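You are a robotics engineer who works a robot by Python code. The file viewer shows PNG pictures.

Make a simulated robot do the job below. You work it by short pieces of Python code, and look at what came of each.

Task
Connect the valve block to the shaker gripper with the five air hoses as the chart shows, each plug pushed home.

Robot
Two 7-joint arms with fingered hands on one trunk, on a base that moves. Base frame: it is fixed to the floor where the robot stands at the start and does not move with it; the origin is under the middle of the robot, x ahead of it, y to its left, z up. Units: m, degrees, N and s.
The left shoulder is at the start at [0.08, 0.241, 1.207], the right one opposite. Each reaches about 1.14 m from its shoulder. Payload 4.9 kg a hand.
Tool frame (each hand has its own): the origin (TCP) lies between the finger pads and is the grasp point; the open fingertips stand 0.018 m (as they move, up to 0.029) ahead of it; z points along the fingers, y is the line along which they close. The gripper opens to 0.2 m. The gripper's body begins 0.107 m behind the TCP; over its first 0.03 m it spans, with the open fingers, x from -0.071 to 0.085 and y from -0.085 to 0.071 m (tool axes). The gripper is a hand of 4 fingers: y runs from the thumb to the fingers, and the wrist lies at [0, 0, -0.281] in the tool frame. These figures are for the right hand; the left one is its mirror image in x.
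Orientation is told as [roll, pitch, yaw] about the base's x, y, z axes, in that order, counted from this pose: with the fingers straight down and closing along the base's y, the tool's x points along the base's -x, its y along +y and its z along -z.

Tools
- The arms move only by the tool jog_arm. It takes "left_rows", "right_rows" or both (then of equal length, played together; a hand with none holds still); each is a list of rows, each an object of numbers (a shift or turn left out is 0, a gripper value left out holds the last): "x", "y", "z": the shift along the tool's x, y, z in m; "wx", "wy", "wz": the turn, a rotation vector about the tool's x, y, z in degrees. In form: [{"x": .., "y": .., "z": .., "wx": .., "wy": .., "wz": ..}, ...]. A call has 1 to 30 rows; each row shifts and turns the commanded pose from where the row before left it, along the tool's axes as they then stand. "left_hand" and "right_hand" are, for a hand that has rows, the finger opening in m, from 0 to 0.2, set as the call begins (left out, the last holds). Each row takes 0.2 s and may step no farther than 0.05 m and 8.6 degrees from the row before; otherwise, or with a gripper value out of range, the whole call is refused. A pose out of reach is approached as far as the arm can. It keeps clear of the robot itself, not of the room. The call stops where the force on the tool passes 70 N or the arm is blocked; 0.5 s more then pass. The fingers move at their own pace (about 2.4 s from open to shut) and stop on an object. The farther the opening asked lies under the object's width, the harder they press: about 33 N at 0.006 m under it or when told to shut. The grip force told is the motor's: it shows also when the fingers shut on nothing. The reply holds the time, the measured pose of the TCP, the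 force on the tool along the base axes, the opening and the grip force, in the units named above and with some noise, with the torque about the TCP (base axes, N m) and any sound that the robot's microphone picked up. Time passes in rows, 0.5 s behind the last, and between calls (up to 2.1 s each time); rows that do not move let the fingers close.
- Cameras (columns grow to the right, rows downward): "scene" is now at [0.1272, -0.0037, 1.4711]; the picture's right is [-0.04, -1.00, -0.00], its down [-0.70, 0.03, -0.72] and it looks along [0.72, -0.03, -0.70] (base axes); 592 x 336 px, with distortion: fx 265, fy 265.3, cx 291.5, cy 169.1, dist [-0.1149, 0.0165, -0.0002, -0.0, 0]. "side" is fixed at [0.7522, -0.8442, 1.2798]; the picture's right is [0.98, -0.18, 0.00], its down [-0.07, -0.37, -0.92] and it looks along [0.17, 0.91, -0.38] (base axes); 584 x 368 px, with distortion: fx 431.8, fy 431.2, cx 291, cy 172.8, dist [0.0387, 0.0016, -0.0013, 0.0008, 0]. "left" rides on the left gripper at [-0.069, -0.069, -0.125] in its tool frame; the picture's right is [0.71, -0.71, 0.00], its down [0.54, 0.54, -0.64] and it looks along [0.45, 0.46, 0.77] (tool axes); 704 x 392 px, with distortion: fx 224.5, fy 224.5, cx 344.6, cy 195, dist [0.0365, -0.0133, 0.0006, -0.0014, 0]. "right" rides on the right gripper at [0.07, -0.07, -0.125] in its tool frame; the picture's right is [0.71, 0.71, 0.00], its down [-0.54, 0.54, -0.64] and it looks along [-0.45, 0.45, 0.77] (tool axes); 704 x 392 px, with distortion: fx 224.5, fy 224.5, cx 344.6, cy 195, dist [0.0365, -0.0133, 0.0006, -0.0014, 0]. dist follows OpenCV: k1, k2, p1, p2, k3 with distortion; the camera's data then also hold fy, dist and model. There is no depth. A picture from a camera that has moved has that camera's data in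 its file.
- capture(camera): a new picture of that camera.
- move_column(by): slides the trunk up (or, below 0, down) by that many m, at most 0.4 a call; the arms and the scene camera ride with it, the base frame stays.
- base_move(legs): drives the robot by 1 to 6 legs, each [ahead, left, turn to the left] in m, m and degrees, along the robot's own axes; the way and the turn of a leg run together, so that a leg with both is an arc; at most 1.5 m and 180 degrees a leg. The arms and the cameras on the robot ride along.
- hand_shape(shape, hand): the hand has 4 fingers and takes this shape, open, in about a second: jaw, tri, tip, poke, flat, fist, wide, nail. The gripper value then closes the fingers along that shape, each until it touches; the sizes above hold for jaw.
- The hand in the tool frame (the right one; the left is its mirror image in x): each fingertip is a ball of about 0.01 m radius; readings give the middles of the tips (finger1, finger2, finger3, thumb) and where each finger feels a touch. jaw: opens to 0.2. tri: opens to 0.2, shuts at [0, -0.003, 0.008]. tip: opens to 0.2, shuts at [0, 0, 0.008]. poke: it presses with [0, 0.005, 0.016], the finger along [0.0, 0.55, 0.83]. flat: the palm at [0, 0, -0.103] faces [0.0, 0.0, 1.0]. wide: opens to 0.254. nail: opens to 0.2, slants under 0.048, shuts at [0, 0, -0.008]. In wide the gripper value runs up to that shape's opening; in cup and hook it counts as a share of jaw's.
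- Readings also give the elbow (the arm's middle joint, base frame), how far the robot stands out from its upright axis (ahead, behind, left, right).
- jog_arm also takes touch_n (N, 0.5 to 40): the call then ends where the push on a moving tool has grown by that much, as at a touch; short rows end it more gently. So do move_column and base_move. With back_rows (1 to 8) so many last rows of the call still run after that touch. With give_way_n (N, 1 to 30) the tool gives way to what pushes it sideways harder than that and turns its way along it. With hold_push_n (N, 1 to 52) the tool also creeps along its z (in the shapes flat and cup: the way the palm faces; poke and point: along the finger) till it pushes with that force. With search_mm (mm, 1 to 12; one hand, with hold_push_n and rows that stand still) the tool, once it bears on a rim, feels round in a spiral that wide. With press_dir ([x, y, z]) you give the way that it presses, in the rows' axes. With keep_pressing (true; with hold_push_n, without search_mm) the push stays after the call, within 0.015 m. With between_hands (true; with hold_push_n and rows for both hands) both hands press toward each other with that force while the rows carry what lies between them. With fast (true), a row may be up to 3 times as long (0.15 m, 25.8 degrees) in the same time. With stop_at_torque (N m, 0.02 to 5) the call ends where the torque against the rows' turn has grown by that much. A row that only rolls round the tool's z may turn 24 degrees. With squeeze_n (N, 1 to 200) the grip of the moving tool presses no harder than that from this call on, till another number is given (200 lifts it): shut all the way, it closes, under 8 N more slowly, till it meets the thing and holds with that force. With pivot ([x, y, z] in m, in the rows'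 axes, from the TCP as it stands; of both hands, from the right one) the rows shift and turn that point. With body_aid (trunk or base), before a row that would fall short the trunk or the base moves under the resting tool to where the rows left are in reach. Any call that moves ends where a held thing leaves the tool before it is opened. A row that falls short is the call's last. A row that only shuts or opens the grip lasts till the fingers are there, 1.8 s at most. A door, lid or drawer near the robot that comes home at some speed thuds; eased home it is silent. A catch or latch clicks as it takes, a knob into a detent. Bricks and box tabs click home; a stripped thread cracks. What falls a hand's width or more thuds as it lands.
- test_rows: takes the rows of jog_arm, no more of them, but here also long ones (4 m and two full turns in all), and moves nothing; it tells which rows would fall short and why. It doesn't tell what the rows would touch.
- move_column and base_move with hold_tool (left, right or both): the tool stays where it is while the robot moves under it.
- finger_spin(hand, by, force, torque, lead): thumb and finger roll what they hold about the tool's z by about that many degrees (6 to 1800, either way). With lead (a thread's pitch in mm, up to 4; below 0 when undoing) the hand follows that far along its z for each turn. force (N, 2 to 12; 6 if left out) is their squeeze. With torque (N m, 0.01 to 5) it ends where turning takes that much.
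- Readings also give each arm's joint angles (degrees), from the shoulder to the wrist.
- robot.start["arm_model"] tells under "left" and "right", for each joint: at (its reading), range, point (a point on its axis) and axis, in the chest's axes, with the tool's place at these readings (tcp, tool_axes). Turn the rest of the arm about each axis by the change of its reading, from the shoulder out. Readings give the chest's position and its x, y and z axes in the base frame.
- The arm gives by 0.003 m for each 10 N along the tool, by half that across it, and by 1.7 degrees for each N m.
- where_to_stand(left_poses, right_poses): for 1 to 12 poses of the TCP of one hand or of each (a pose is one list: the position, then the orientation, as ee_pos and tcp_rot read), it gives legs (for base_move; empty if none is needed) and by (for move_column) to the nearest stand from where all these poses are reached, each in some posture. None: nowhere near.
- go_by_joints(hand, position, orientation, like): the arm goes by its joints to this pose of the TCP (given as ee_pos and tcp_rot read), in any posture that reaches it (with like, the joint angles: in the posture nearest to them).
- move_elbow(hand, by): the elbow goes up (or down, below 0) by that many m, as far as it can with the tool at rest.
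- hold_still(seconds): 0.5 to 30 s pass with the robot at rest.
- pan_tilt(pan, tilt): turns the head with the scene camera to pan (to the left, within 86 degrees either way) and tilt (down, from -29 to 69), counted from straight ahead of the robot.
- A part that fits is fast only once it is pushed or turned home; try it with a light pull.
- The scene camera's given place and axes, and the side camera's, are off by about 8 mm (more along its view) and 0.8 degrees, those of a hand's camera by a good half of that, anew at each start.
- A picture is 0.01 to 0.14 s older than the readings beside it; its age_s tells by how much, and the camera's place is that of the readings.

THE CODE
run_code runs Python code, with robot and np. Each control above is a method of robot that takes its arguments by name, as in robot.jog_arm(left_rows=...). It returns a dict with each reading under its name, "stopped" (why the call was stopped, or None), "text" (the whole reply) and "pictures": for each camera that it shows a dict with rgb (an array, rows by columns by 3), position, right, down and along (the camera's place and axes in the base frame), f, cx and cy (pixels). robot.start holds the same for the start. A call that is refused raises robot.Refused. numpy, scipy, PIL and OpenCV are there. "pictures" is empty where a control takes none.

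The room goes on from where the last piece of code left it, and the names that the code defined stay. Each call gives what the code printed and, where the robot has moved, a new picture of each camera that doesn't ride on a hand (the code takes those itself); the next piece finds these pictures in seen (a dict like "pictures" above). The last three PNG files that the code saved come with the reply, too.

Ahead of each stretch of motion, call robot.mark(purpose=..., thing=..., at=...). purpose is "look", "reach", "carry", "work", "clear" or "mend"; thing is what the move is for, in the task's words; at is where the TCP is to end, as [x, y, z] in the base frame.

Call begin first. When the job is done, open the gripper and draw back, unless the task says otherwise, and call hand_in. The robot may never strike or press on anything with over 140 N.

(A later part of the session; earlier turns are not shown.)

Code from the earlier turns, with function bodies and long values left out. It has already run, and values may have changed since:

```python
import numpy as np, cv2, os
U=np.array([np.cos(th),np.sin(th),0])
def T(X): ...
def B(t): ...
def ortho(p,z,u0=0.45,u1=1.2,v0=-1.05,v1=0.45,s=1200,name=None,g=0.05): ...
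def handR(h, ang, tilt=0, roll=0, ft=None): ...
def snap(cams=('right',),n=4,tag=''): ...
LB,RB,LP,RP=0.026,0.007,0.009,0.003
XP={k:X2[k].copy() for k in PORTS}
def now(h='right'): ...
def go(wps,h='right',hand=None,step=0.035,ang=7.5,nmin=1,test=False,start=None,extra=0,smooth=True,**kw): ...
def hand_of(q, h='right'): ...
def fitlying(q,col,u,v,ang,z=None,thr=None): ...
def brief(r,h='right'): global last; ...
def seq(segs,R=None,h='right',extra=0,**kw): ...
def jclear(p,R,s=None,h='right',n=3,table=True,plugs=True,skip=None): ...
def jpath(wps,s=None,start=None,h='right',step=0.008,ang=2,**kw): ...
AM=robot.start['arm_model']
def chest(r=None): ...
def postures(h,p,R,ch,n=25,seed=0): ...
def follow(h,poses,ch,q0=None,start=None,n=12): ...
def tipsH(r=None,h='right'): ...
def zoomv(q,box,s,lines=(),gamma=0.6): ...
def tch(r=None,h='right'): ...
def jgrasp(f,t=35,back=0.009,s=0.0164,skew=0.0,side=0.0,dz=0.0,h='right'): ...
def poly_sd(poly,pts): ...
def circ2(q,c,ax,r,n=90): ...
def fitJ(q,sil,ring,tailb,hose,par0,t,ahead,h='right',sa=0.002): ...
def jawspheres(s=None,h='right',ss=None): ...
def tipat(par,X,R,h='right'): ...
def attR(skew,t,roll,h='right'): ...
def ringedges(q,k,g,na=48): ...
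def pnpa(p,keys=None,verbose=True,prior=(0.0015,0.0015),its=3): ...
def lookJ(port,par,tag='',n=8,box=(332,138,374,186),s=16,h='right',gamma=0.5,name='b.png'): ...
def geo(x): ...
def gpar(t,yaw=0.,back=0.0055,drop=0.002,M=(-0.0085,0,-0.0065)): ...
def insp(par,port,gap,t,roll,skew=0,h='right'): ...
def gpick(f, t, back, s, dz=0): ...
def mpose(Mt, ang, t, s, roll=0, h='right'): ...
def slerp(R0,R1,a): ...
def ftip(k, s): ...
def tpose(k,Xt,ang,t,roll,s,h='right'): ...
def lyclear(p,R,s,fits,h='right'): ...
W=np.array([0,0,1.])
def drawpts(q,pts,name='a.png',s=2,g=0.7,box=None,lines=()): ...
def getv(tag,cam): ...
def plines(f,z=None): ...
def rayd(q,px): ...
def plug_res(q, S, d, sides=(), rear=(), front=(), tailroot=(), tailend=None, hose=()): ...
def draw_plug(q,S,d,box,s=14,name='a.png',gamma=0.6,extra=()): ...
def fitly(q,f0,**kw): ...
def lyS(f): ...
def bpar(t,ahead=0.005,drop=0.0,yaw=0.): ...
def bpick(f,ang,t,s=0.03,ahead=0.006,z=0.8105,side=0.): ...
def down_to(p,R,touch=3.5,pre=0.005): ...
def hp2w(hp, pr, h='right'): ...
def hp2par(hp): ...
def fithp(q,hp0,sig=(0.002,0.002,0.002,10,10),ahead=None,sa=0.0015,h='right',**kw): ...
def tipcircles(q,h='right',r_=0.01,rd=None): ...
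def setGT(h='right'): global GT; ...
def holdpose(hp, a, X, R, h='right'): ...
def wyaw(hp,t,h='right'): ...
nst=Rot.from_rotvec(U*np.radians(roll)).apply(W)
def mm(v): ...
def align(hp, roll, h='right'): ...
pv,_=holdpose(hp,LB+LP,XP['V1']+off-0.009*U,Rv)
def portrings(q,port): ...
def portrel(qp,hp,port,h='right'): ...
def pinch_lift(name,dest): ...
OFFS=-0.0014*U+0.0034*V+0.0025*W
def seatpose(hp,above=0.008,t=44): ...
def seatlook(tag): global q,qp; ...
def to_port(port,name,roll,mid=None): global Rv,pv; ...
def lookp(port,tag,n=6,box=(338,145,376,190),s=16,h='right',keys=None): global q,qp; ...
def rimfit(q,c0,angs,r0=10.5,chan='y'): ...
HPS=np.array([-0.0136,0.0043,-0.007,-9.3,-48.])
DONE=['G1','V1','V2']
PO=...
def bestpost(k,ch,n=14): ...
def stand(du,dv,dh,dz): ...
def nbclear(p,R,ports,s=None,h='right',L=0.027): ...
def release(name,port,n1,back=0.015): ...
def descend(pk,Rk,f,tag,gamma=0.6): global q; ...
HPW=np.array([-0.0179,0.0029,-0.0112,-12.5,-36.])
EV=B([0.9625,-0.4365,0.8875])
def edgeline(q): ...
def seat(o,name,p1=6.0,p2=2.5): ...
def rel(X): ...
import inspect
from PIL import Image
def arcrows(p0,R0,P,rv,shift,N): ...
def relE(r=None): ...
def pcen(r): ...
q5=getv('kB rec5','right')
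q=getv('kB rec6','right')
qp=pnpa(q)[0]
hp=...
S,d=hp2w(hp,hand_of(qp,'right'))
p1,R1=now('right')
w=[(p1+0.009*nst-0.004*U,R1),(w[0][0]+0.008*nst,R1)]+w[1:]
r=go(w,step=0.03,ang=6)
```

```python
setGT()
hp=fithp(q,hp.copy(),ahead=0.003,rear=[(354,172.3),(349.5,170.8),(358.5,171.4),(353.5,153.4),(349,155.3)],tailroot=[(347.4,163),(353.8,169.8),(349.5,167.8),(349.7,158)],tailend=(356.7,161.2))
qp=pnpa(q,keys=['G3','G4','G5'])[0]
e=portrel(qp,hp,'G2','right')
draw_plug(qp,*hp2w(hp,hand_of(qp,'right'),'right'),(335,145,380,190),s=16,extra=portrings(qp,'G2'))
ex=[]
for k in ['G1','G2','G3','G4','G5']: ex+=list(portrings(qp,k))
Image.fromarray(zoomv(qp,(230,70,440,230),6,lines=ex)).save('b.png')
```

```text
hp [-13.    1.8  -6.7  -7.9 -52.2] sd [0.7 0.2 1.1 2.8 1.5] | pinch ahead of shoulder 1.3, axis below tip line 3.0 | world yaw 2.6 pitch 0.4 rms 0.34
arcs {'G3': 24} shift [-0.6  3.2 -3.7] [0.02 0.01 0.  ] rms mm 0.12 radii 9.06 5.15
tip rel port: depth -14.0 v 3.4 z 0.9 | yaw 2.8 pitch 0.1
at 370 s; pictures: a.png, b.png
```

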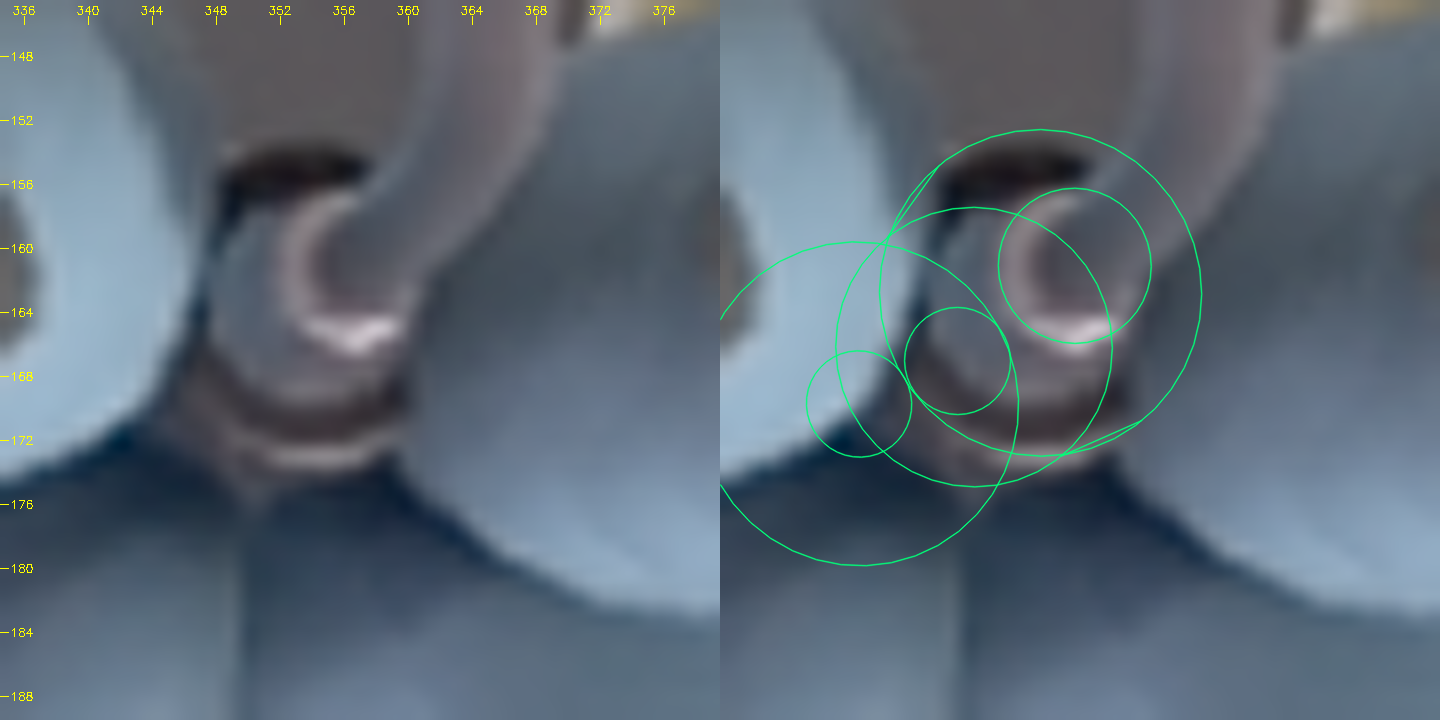

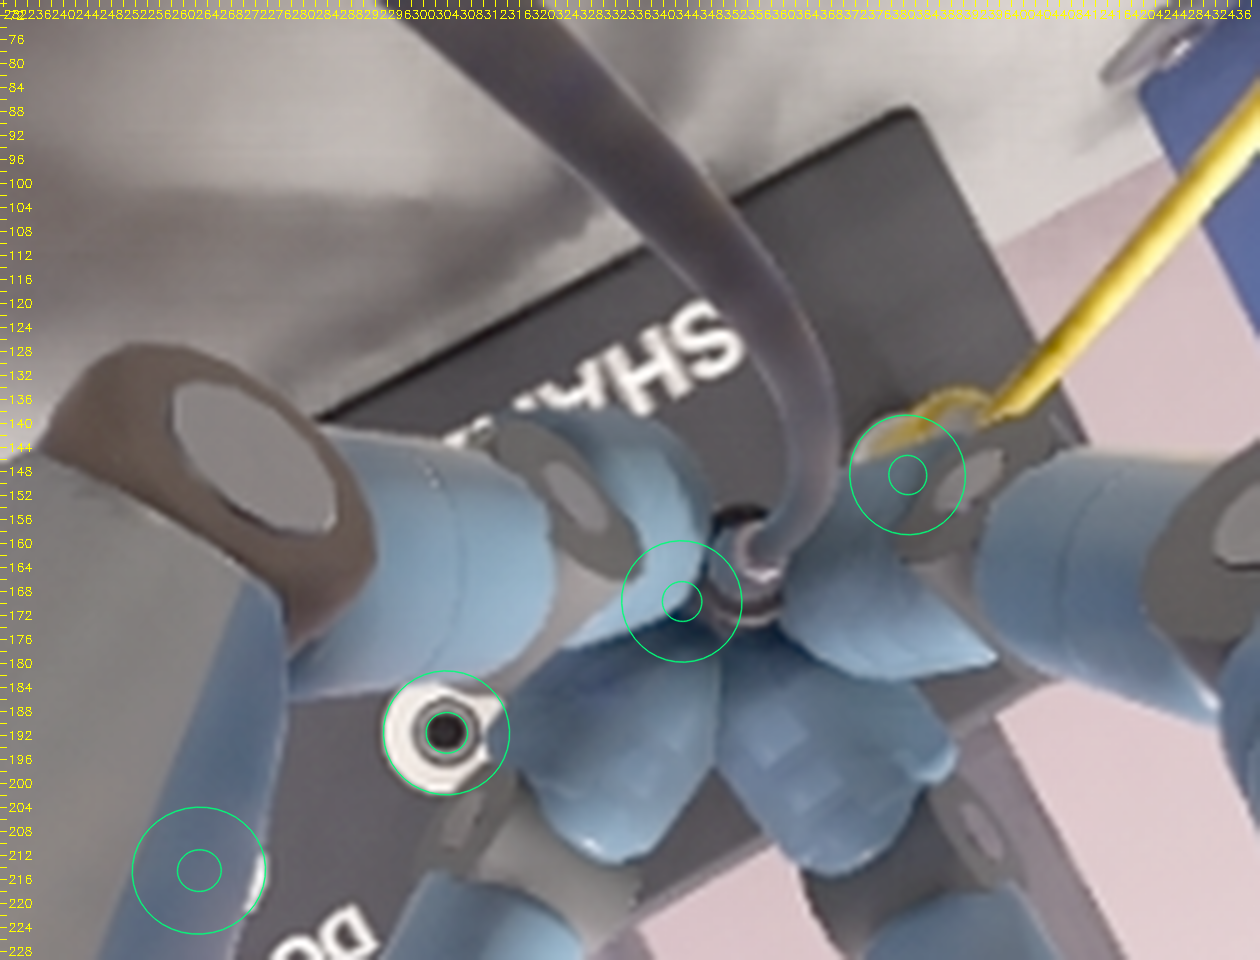

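```python
robot.mark(purpose='work',thing='black hose plug into the FREE port',at=(now('right')[0]+0.022*U).tolist())
r=seq([((8,-3.0,-0.9),2,(0,0,-1.2)),((12,0,0),5)],touch_n=3)
print(np.round(T(np.array(r['right_force'])),1),np.round(tipsH(),1).tolist(),tch())
e=lookp('G2','kB G2 b',n=3,box=(335,145,380,190),s=16,keys=['G3','G4'])
```

```text
t 371.5 T [ 0.9363 -0.593   0.8582] [60.2, -9.0, -30.0] F [0.3 0.9 2.7] M [ 0.07 -0.11  0.05] open 0.0191 grip 16.0 stop stopped in row 7 (right hand): the force on the tool changed by as much as was asked; the commanded pose now lies on the row's line, as far along as the tool got heard None
   touch [[9.7, 0.7, 5.1], None, None, [3.5, -11.4, 6.7]] tips [[15.0, 5.3, 4.4], [0.8, 8.0, 1.6], [-9.2, -2.5, 3.3], [-0.3, -18.5, 7.3]]
[0.3 0.9 2.7] [[-6.9, 14.4, -4.4], [5.1, 6.2, -1.6], [4.7, -8.3, -3.3], [-12.9, -13.3, -7.3]] [[-6.4, 7.4, -5.1], None, None, [-10.5, -5.6, -6.7]]
arcs {'G3': 16} shift [-0.3  3.  -3.3] [0.01 0.01 0.  ] rms mm 0.11 radii 9.04 5.11
tip rel port: depth 4.4 v 1.0 z -1.8 | yaw 2.2 pitch -0.1
at 372 s; pictures: scene, side, a.png
```

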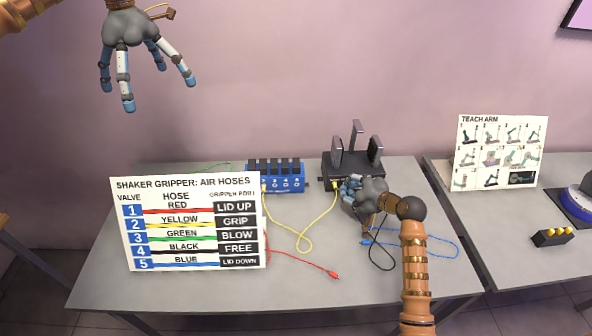

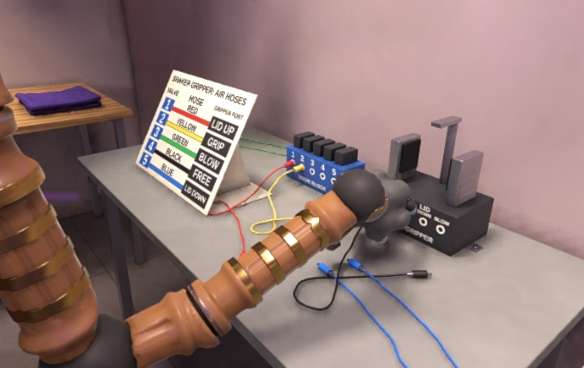

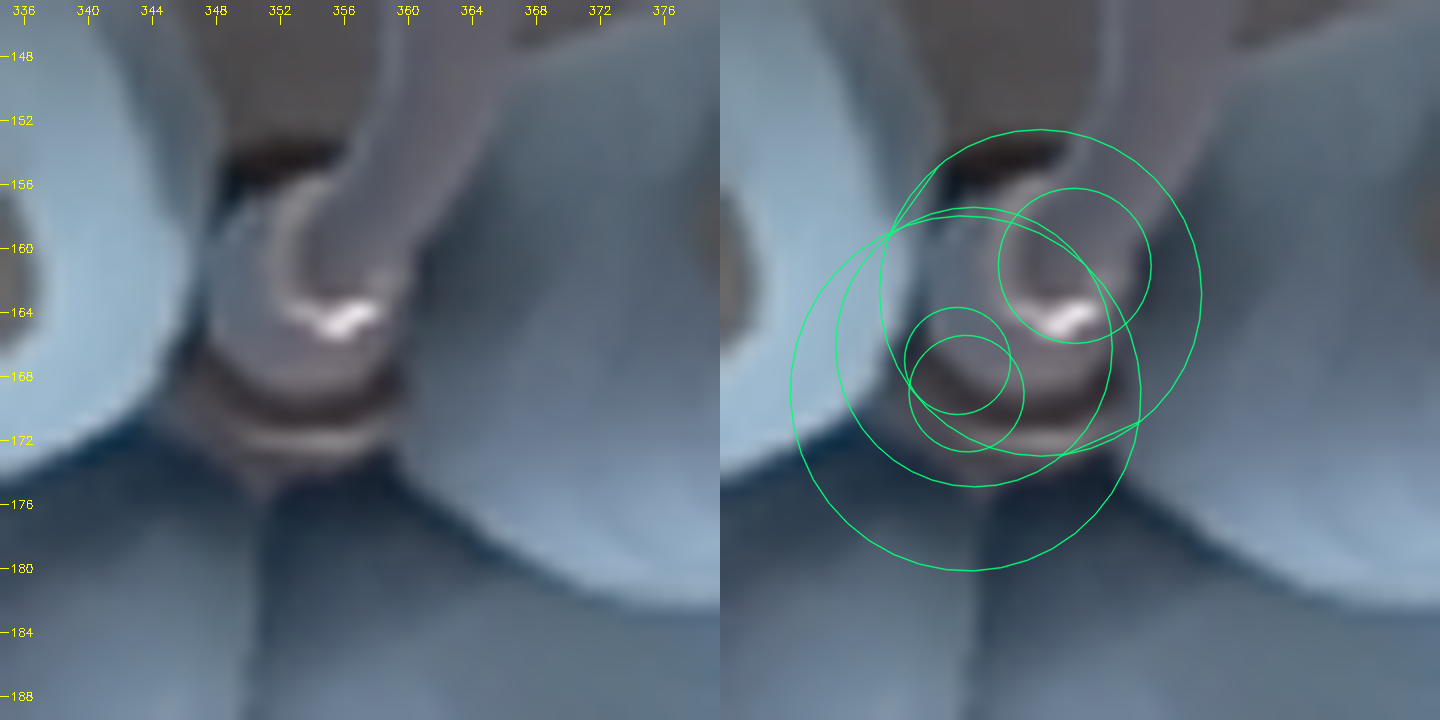

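```python
def pushstep(du,dv=0,dz=0,n=3,**kw):
    r=seq([((du,dv,dz),n)],extra=1,**kw)
    print('   ',np.round(tipsH(),1).tolist(),tch()); return r
r=pushstep(5,0,1.8,squeeze_n=24,touch_n=25)
print(r['text'][-300:])
e=lookp('G2','kB G2 c',n=2,box=(335,145,380,190),s=16,keys=['G3','G4'])
```

```text
t 372.4 T [ 0.9384 -0.5919  0.8606] [60.0, -9.1, -30.4] F [-5.  -0.8  0.2] M [0.   0.01 0.06] open 0.0199 grip 23.7 stop None heard None
   touch [[9.8, 1.1, 5.0], None, None, [2.6, -12.4, 5.6]] tips [[13.2, 5.0, 5.1], [-0.1, 8.6, 1.1], [-6.8, -4.1, 2.5], [-0.3, -17.0, 7.4]]
    [[-5.8, 12.9, -5.1], [6.2, 6.0, -1.1], [1.9, -7.7, -2.5], [-11.8, -12.2, -7.4]] [[-6.2, 7.7, -5.0], None, None, [-10.6, -6.9, -5.6]]
0, -130.0]
trunk travel left (down, up): [-0.327, 0.513]
robot x, y, heading: [0.314, -0.2329, 28.6]
stands out: [0.886, 0.3, 0.598, 0.405]
chest position: [0.3189, -0.2323, 1.309]
chest axes: [[0.8781, 0.4784, -0.0039], [-0.4784, 0.8782, -0.0006], [0.0031, 0.0024, 1.0]]
head pan, tilt: [-2.1, 43.8]
arcs {'G3': 14} shift [ 0.1  2.1 -2.3] [0.01 0.01 0.  ] rms mm 0.04 radii 9.04 5.18
tip rel port: depth 6.8 v 0.7 z 0.0 | yaw 1.7 pitch -0.1
at 372 s; pictures: scene, side, a.png
```

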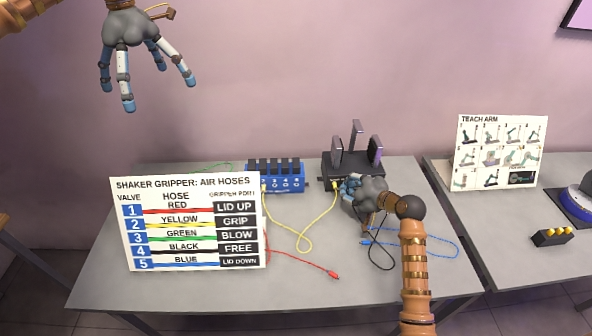

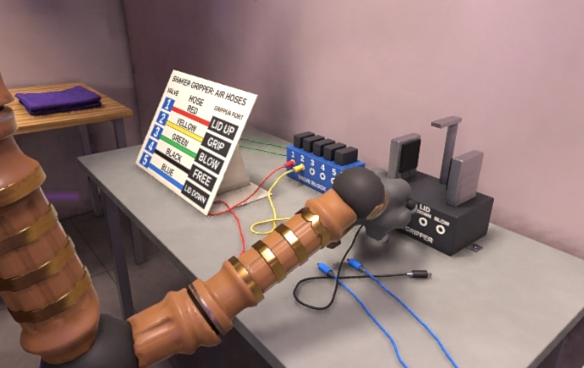

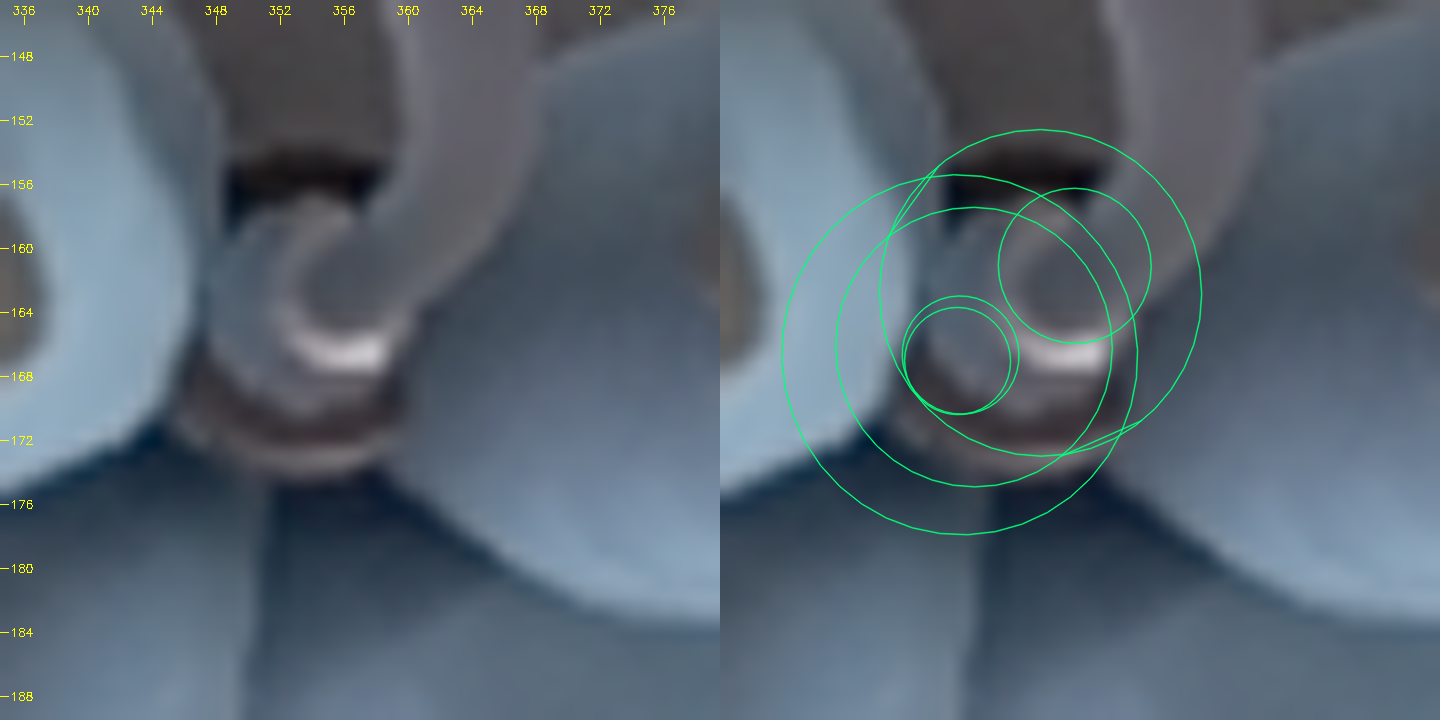

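```python
r=pushstep(5,0,-0.8,touch_n=25)
e=lookp('G2','kB G2 d',n=2,box=(335,145,380,190),s=16,keys=['G3','G4'])
```

```text
t 373.4 T [ 0.9427 -0.5921  0.8594] [60.1, -9.2, -30.3] F [-9.5  0.8  4.3] M [0.01 0.   0.05] open 0.0206 grip 24.1 stop None heard snap
   touch [[10.1, 0.8, 4.7], [0.9, 3.9, 6.0], None, [3.3, -12.0, 6.0]] tips [[13.2, 5.0, 5.1], [0.4, 8.9, 1.3], [-6.8, -4.1, 2.5], [-0.2, -18.1, 7.1]]
    [[-5.8, 12.9, -5.1], [6.0, 6.6, -1.3], [1.9, -7.7, -2.5], [-12.7, -12.9, -7.1]] [[-6.6, 7.7, -4.7], [2.1, 3.4, -6.0], None, [-10.8, -6.2, -6.0]]
arcs {'G3': 14} shift [ 0.1  2.8 -3.9] [0.01 0.01 0.  ] rms mm 0.04 radii 8.98 5.24
tip rel port: depth 12.9 v 0.7 z -0.5 | yaw 1.9 pitch -0.1
at 373 s; pictures: scene, side, a.png
```

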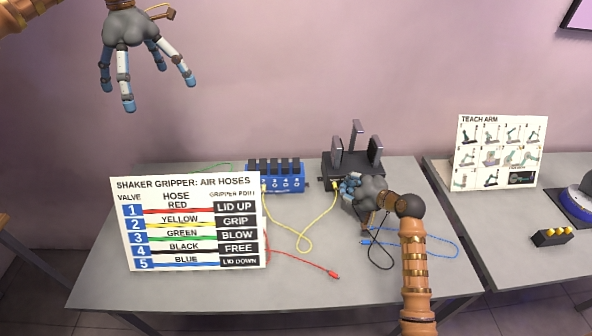

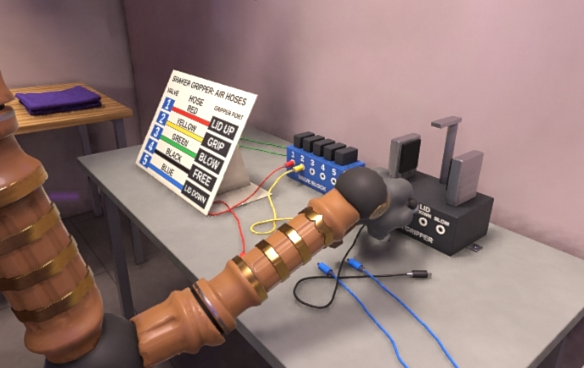

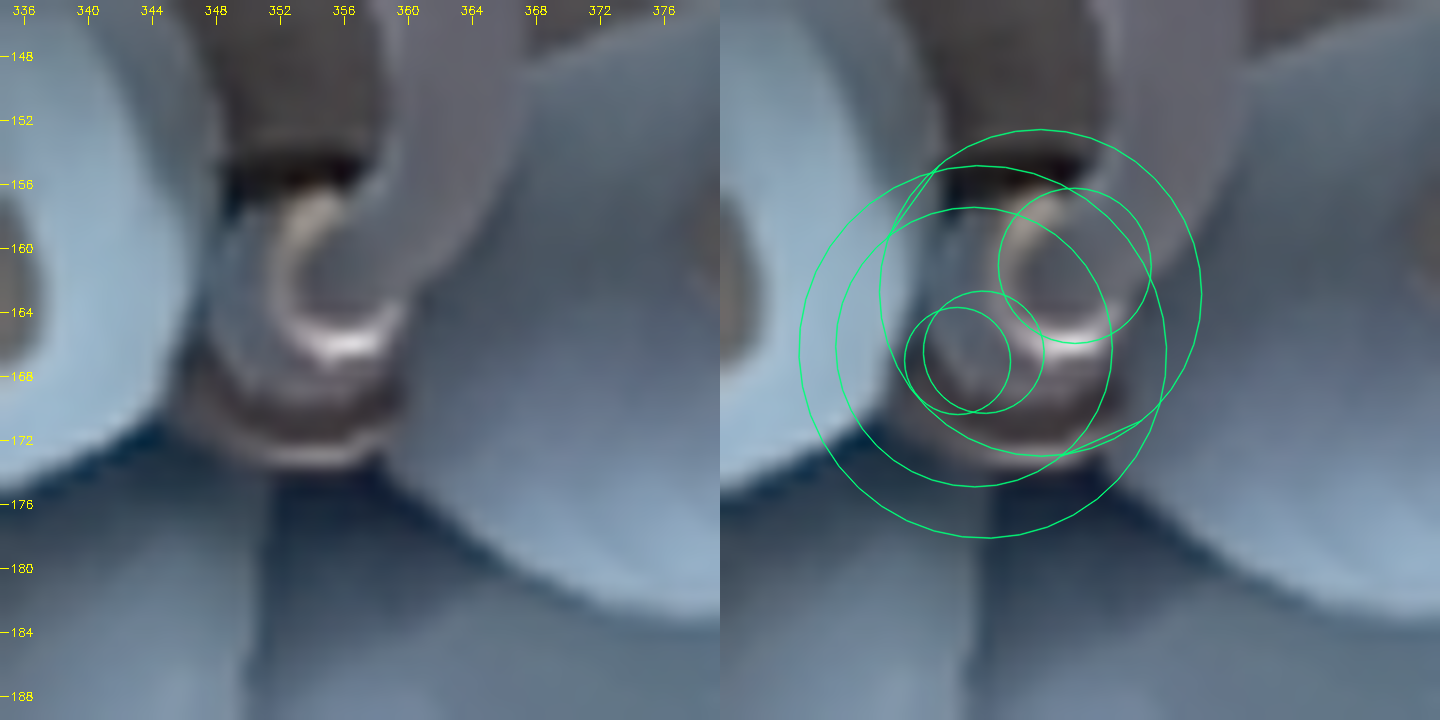

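```python
robot.mark(purpose='work',thing='black hose plug in FREE, light pull to check',at=(now('right')[0]-0.006*U).tolist())
r=pushstep(-7.5,0,1.5)
e=lookp('G2','kB G2 e',n=2,box=(335,145,380,190),s=16,keys=['G3','G4'])
```

```text
t 374.5 T [ 0.9412 -0.5925  0.8597] [60.1, -9.3, -30.6] F [8.3 0.2 1.3] M [ 0.04 -0.08 -0.03] open 0.0195 grip 23.9 stop None heard None
   touch [[8.9, 2.7, 5.1], None, None, [3.6, -11.5, 6.6]] tips [[13.2, 5.0, 5.1], [0.0, 7.8, 1.8], [-6.8, -4.1, 2.5], [-0.2, -18.1, 7.1]]
    [[-5.8, 12.9, -5.1], [5.5, 5.5, -1.8], [1.9, -7.7, -2.5], [-12.7, -12.9, -7.1]] [[-4.4, 8.2, -5.1], None, None, [-10.7, -5.6, -6.6]]
arcs {'G3': 13} shift [ 0.1  2.3 -3.4] [0.01 0.   0.  ] rms mm 0.04 radii 9.00 5.21
tip rel port: depth 10.9 v 0.8 z -0.0 | yaw 1.6 pitch 0.1
at 375 s; pictures: scene, side, a.png
```

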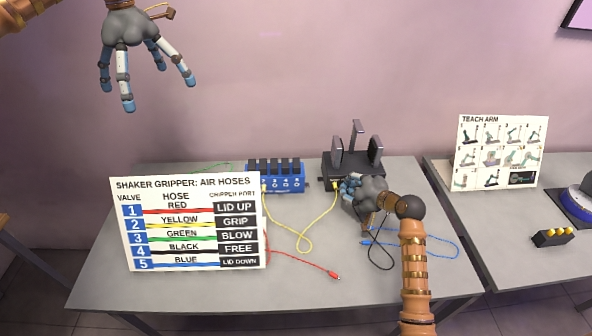

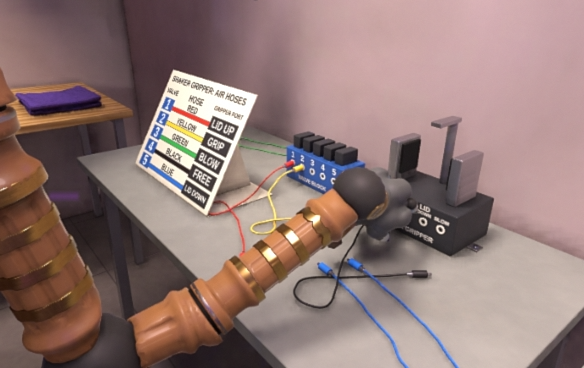

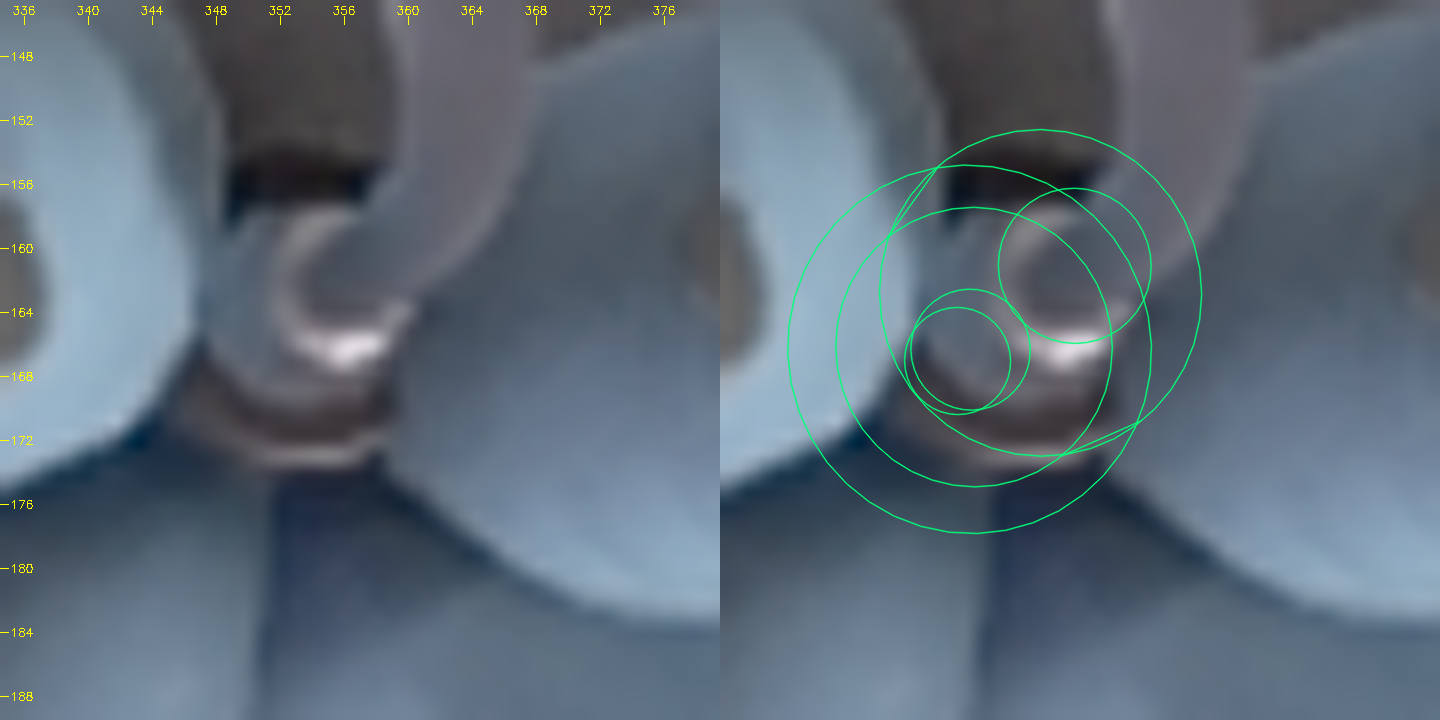

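```python
DONE.append('G2')
snap(('scene','side'),6,'map5')
qs=getv('map5','side'); qc=getv('map5','scene')
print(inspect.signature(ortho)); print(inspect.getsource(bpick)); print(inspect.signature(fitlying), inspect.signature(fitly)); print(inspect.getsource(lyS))
ortho(qs,0.804,0.55,0.98,-0.92,-0.40,2000,'a.png')
ortho(qc,0.804,0.55,0.98,-0.92,-0.40,2000,'b.png')
```

```text
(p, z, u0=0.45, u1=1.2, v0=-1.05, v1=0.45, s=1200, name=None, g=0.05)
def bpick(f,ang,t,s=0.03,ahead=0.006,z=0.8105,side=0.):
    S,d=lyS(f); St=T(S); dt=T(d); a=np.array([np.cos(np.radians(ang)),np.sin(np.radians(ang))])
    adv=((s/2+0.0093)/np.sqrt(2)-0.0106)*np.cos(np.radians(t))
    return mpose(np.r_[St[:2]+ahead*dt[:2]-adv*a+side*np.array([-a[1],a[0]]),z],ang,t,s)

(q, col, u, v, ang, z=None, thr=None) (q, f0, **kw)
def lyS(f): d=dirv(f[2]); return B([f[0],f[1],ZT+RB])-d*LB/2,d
at 375 s; pictures: a.png, b.png
```

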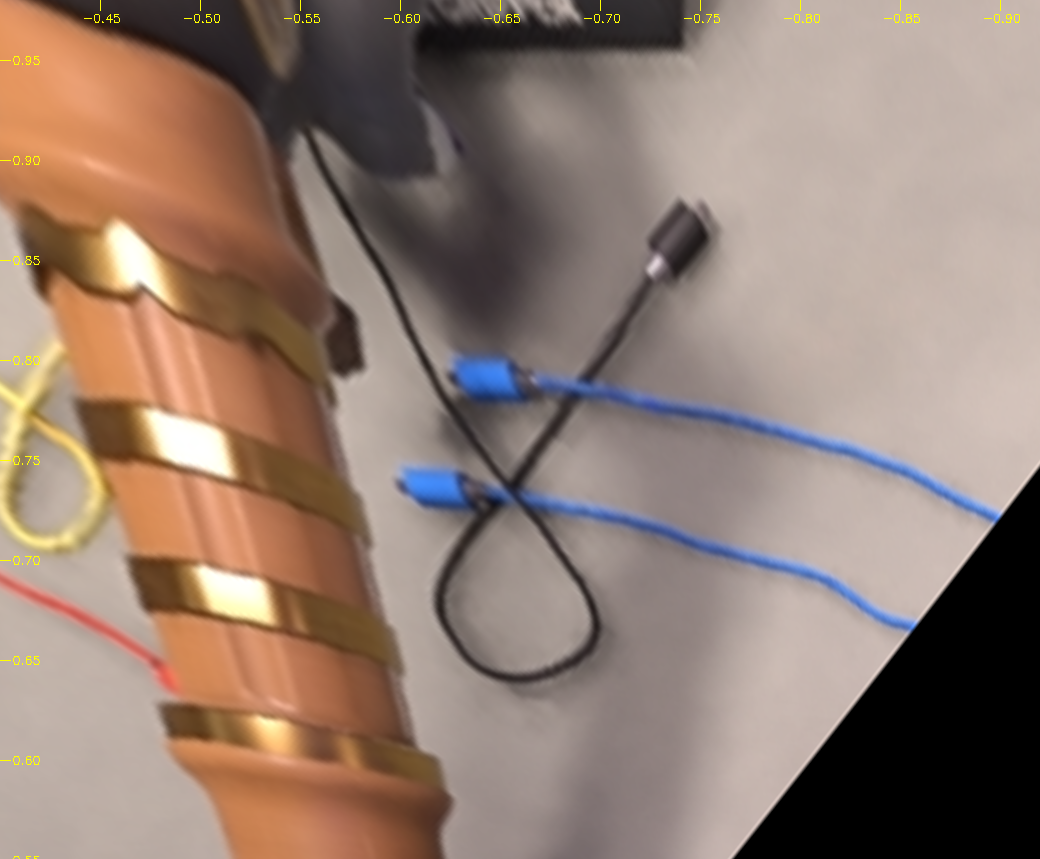

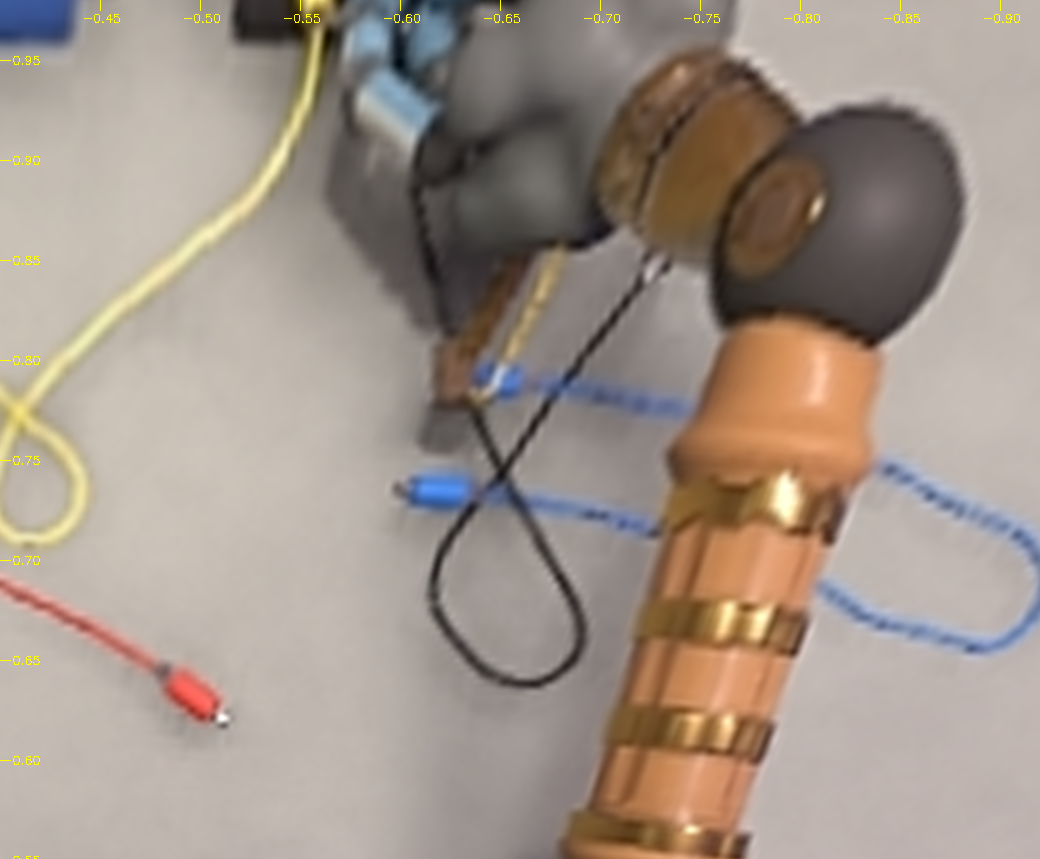

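```python
rowsI=[]
for tags_ in (('red down6','red lifted6','seat pre'),('y down','y lifted','y seat pre'),('kB down','kB lifted','kB seat pre')):
    ims=[]
    for t_ in tags_:
        x=getv(t_,'right'); rd=x['read']
        print(t_,rd['time_s'],rd['right_opening'],rd['right_gripper_force'],np.round(np.array(rd['right_fingertips'])*1000,1).tolist(),rd.get('right_touch'),np.round(T(np.array(rd['right_ee_pos'])),4))
        ims.append(zoomv(x,(328,125,380,180),8))
    rowsI.append(np.hstack(ims))
Image.fromarray(np.vstack(rowsI)).save('a.png')
```

```text
red down6 281.7 0.0318 0.1 [[25.1, 0.6, 8.3], [0.3, 25.3, 7.2], [-25.4, -0.2, 8.3], [-0.1, -25.5, 7.9]] [None, None, None, [0.0061, -0.0259, 0.0188]] [ 0.8721 -0.3366  0.829 ]
red lifted6 284.8 0.0207 6.5 [[16.1, 3.3, 6.3], [0.3, 11.1, 4.6], [-12.9, -0.4, 4.0], [0.1, -17.7, 7.4]] [[0.0127, -0.0027, 0.0084], None, None, [0.0049, -0.0122, 0.0094]] [ 0.8731 -0.3372  0.8353]
seat pre 287.9 0.0198 5.9 [[15.6, 4.2, 5.8], [0.9, 11.8, 4.0], [-11.9, -0.6, 5.0], [0.7, -17.1, 6.1]] [[0.0118, -0.0009, 0.0078], None, None, [0.0044, -0.0133, 0.0099]] [ 0.9698 -0.4628  0.9157]
y down 314.9 0.0291 0.0 [[23.6, 0.4, 7.4], [-0.2, 23.4, 7.7], [-23.7, 0.1, 8.2], [0.0, -22.8, 6.8]] [None, None, None, [0.006, -0.0234, 0.0192]] [ 0.9056 -0.3374  0.8272]
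y lifted 317.8 0.0215 6.5 [[16.8, 4.3, 6.2], [0.0, 12.2, 4.3], [-11.3, -1.4, 3.1], [0.0, -16.3, 6.2]] [[0.0141, -0.0014, 0.0077], None, None, [0.0054, -0.0117, 0.0079]] [ 0.9058 -0.3399  0.8359]
y seat pre 321.0 0.0193 6.0 [[16.2, 4.6, 5.8], [0.0, 12.2, 4.3], [-12.0, -0.9, 3.8], [0.9, -17.1, 7.1]] [[0.0125, -0.0014, 0.0078], None, None, [0.0045, -0.0122, 0.009]] [ 0.9704 -0.4571  0.9112]
kB down 347.9 0.0295 0.0 [[25.0, 0.1, 7.9], [-0.3, 24.6, 8.0], [-24.0, -0.1, 7.8], [-0.2, -23.3, 7.6]] [None, None, None, [0.0059, -0.0241, 0.0189]] [ 0.823  -0.7877  0.8284]
kB lifted 351.1 0.0192 6.5 [[16.7, 4.3, 6.5], [-0.2, 12.7, 4.1], [-10.7, -0.8, 4.3], [0.6, -17.3, 6.4]] [[0.0138, -0.0016, 0.008], None, None, [0.0054, -0.0124, 0.0088]] [ 0.824  -0.788   0.8356]
kB seat pre 355.0 0.0182 3.9 [[16.7, 4.3, 6.5], [-0.2, 14.7, 6.0], [-12.3, 0.2, 5.2], [0.1, -18.4, 7.3]] [[0.014, -0.0031, 0.009], None, None, [0.0058, -0.0122, 0.0095]] [ 0.9728 -0.7592  0.9143]
at 375 s; pictures: a.png
```

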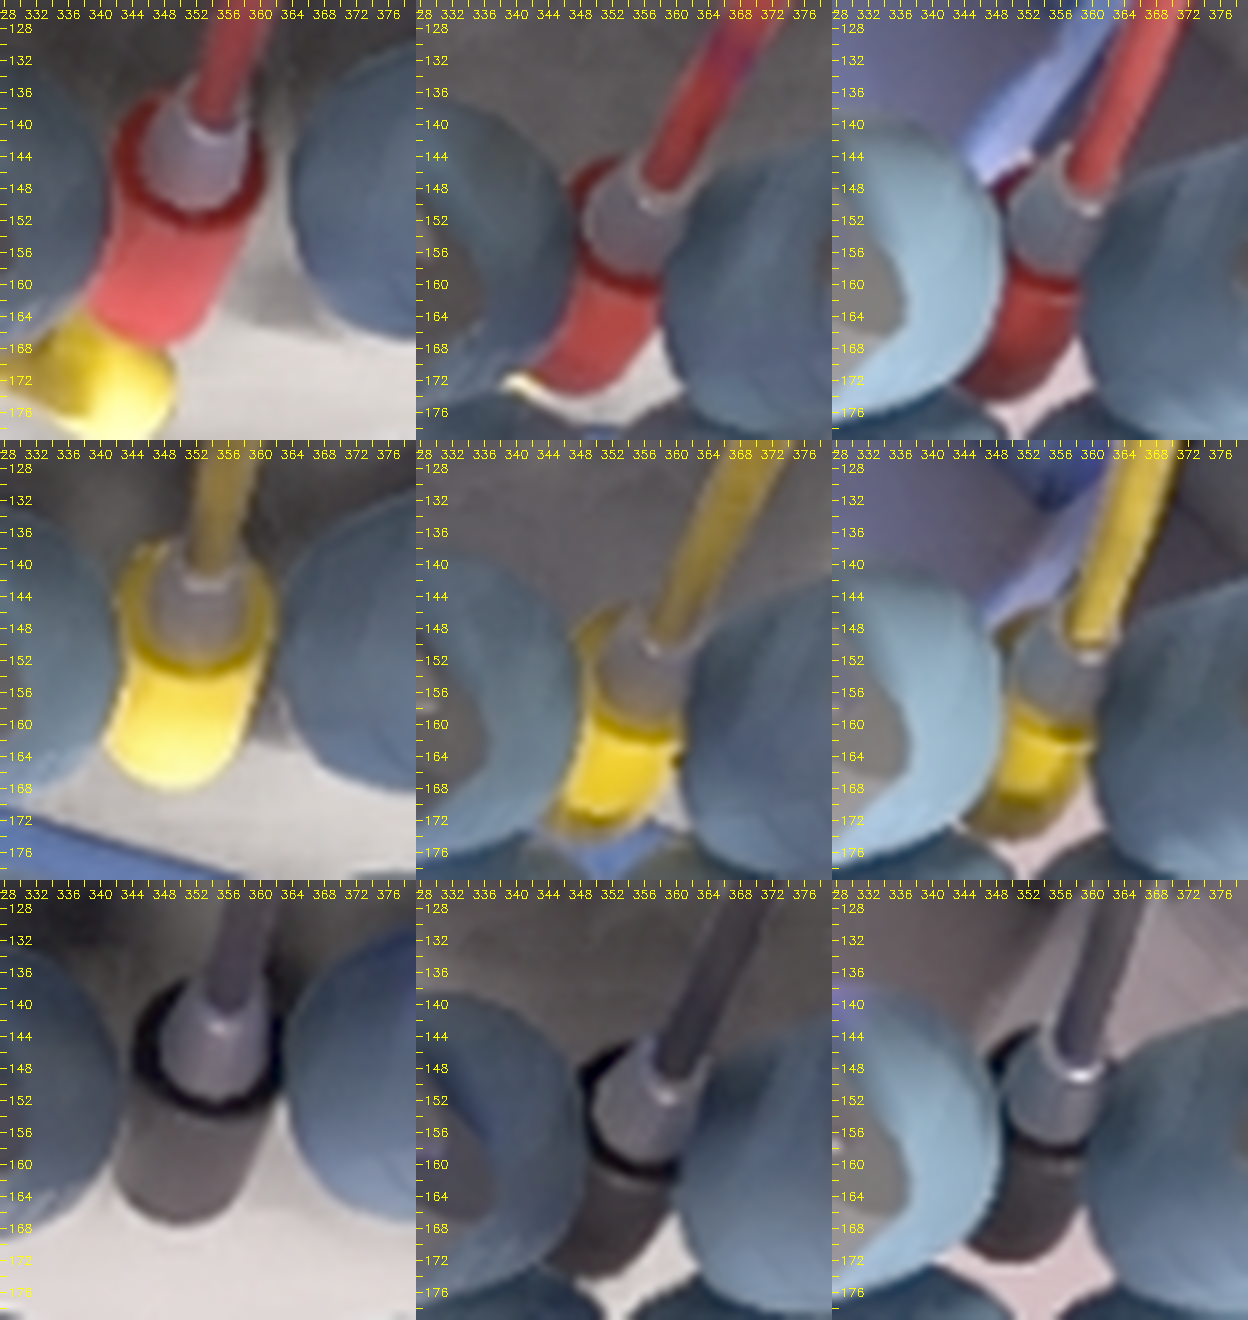

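```python
print(PO.keys() if hasattr(PO,'keys') else type(PO))
fr=fitlying(qc,'r',0.635,-0.495,-123); print(fr)
```

```text
dict_keys(['gB', 'gA', 'rA', 'kB', 'kA', 'bB', 'bA', 'seat', 'V3', 'G2', 'G5'])
(np.float64(0.632069144401631), np.float64(-0.4958590107233865), np.float64(-127.59605337985018))
at 375 s; pictures: none, as the robot has not moved
```

```python
print(AM['right']['range'])
ch=chest()
fr=(0.633,-0.495,-125.)
for dang in (4,12,20):
  for t_ in (37,):
    pk,Rk=bpick(fr,fr[2]+dang,t_,0.03)
    p1,R1=now('right')
    path=[(p1-0.03*U+0.03*W,R1),(B([0.80,-0.58,0.93]),attR(-20,40,10)),(B([0.68,-0.53,0.90]),handR('right',-75,37)),(pk+0.02*W,Rk),(pk,Rk)]
    for x in follow('right',path,ch): print(x)
    print(jclear(pk,Rk,0.03,n=4,table=False))
    print()
for x in postures('right',pk,Rk,ch,n=14): print(x)
```

```text
[[-107.0, 107.0], [-66.0, 124.0], [-147.0, 147.0], [2.0, 147.0], [-164.0, 164.0], [-115.0, 115.0], [-172.0, 172.0]]
(np.float64(0.0), 32, [49, 5, -38, 115, 37, -67, -44], [(96, 'table', 'fore'), (260, 'base', 'fore')], array([ 0.31, -0.63,  0.87]))
(np.float64(0.0), 12, [39, 8, -47, 134, -5, -103, -14], [(133, 'table', 'fore'), (278, 'chart', 'fore')], array([ 0.34, -0.63,  0.87]))
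(np.float64(0.0), 1, [-89, 22, 68, 122, -67, -114, 13], [(145, 'chart', 'fore'), (157, 'gusset-0.2', 'fore')], array([ 0.29, -0.42,  0.9 ]))
(np.float64(0.0), 1, [-84, 43, 83, 106, -84, -114, 50], [(46, 'chart', 'fore'), (94, 'gusset-0.2', 'fore')], array([ 0.32, -0.29,  0.99]))
(np.float64(0.0), 1, [-84, 41, 84, 104, -81, -114, 53], [(38, 'chart', 'fore'), (88, 'gusset-0.2', 'fore')], array([ 0.32, -0.3 ,  0.98]))
[(30.0, 'chart', 'wristball'), (65.2, 'foot', 'cam'), (93.8, 'gusset-0.2', 'wristball'), (196.0, 'plugV2', 'cam')]

(np.float64(0.0), 32, [49, 5, -38, 115, 37, -67, -44], [(96, 'table', 'fore'), (260, 'base', 'fore')], array([ 0.31, -0.63,  0.87]))
(np.float64(0.0), 12, [39, 8, -47, 134, -5, -103, -14], [(133, 'table', 'fore'), (278, 'chart', 'fore')], array([ 0.34, -0.63,  0.87]))
(np.float64(0.0), 1, [-89, 22, 68, 122, -67, -114, 13], [(145, 'chart', 'fore'), (157, 'gusset-0.2', 'fore')], array([ 0.29, -0.42,  0.9 ]))
(np.float64(0.0), 1, [-87, 39, 82, 108, -81, -114, 45], [(57, 'chart', 'fore'), (94, 'gusset-0.2', 'fore')], array([ 0.3 , -0.31,  0.97]))
(np.float64(0.0), 1, [-88, 38, 82, 106, -78, -114, 48], [(48, 'chart', 'fore'), (86, 'gusset-0.2', 'fore')], array([ 0.3 , -0.32,  0.96]))
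[(23.9, 'chart', 'cam'), (59.2, 'foot', 'cam'), (84.2, 'gusset-0.2', 'wristball'), (212.6, 'plugV2', 'cam')]

(np.float64(0.0), 32, [49, 5, -38, 115, 37, -67, -44], [(96, 'table', 'fore'), (260, 'base', 'fore')], array([ 0.31, -0.63,  0.87]))
(np.float64(0.0), 12, [39, 8, -47, 134, -5, -103, -14], [(133, 'table', 'fore'), (278, 'chart', 'fore')], array([ 0.34, -0.63,  0.87]))
(np.float64(0.0), 1, [-89, 22, 68, 122, -67, -114, 13], [(145, 'chart', 'fore'), (157, 'gusset-0.2', 'fore')], array([ 0.29, -0.42,  0.9 ]))
(np.float64(0.0), 1, [-91, 35, 81, 110, -78, -114, 40], [(73, 'chart', 'fore'), (96, 'gusset-0.2', 'fore')], array([ 0.28, -0.33,  0.95]))
(np.float64(0.0), 1, [-92, 34, 81, 109, -75, -114, 43], [(64, 'chart', 'fore'), (86, 'gusset-0.2', 'fore')], array([ 0.28, -0.34,  0.94]))
[(21.6, 'chart', 'cam'), (55.4, 'foot', 'cam'), (77.5, 'gusset-0.2', 'wristball'), (231.8, 'plugV2', 'cam')]

(1, [88, -34, -99, 109, -75, -114, 43], [(64, 'chart', 'fore'), (86, 'gusset-0.2', 'fore')], array([ 0.28, -0.34,  0.94]))
(7, [87, -39, -93, 109, -80, -108, 41], [(64, 'chart', 'fore'), (85, 'gusset-0.2', 'fore')], array([ 0.27, -0.31,  0.97]))
(1, [91, -65, -75, 109, -98, -80, 41], [(64, 'chart', 'fore'), (86, 'gusset-0.2', 'fore')], array([ 0.29, -0.2 ,  1.11]))
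(1, [91, -65, -75, 109, -98, -80, 41], [(64, 'chart', 'fore'), (86, 'gusset-0.2', 'fore')], array([ 0.29, -0.2 ,  1.11]))
(8, [89, -58, -79, 109, -94, -87, 40], [(64, 'chart', 'fore'), (86, 'gusset-0.2', 'fore')], array([ 0.28, -0.22,  1.07]))
(1, [-92, 34, 82, 109, -76, -114, 43], [(64, 'chart', 'fore'), (86, 'gusset-0.2', 'fore')], array([ 0.28, -0.34,  0.94]))
(1, [91, -65, -75, 109, 82, 80, -139], [(64, 'chart', 'fore'), (86, 'gusset-0.2', 'fore')], array([ 0.29, -0.2 ,  1.11]))
(1, [88, -34, -99, 109, -75, -114, 43], [(64, 'chart', 'fore'), (86, 'gusset-0.2', 'fore')], array([ 0.28, -0.34,  0.94]))
(1, [24, 71, -110, 109, 76, -114, 152], [(64, 'chart', 'fore'), (86, 'gusset-0.2', 'fore')], array([ 0.65, -0.73,  1.15]))
(1, [88, -34, -99, 109, -75, -114, 43], [(64, 'chart', 'fore'), (86, 'gusset-0.2', 'fore')], array([ 0.28, -0.34,  0.94]))
(1, [91, -65, -75, 109, -98, -80, 41], [(64, 'chart', 'fore'), (86, 'gusset-0.2', 'fore')], array([ 0.29, -0.2 ,  1.11]))
(10, [-93, 42, 89, 109, 98, 105, -139], [(64, 'chart', 'fore'), (86, 'gusset-0.2', 'fore')], array([ 0.27, -0.29,  0.98]))
(1, [91, -65, -75, 109, -98, -80, 41], [(64, 'chart', 'fore'), (86, 'gusset-0.2', 'fore')], array([ 0.29, -0.2 ,  1.11]))
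at 375 s; pictures: none, as the robot has not moved
```

```python
ch0=chest(); bxy=np.array([last['robot x, y, heading'][0],last['robot x, y, heading'][1],0])
pk,Rk=bpick(fr,fr[2]+6,37,0.03)
hp_=HPW.copy(); E0=EV
ps,Rs_=seatpose(hp_)
Rg=align(HPS,30); pg,_=holdpose(HPS,LB+LP,XP['G3']+OFFS,Rg)
for dz in (0.1,0.2,0.3):
    ch=stand(0,0,0,dz); print('dz',dz)
    xs=[x for x in postures('right',pk,Rk,ch,n=30) if x[3][1]<-0.45]
    xs.sort(key=lambda x:-x[0])
    for x in xs[:4]: print('  ',x)
```

```text
dz 0.1
   (1, [27, 57, -107, 95, 66, -114, 152], [(40, 'chart', 'fore'), (99, 'gusset-0.2', 'fore')], array([ 0.6 , -0.73,  1.16]))
dz 0.2
   (1, [27, 42, -101, 82, 46, -114, 140], [(40, 'chart', 'fore'), (99, 'gusset-0.2', 'fore')], array([ 0.53, -0.69,  1.17]))
dz 0.3
   (7, [-32, 13, 6, 65, -22, -108, 100], [(40, 'chart', 'fore'), (99, 'gusset-0.2', 'fore')], array([ 0.37, -0.53,  1.18]))
   (5, [14, 21, -64, 65, 8, -110, 117], [(40, 'chart', 'fore'), (99, 'gusset-0.2', 'fore')], array([ 0.43, -0.6 ,  1.2 ]))
   (5, [7, 17, -51, 65, 0, -110, 112], [(40, 'chart', 'fore'), (99, 'gusset-0.2', 'fore')], array([ 0.41, -0.58,  1.19]))
   (5, [14, 20, -63, 65, 8, -110, 117], [(40, 'chart', 'fore'), (99, 'gusset-0.2', 'fore')], array([ 0.42, -0.6 ,  1.2 ]))
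at 375 s; pictures: none, as the robot has not moved
```

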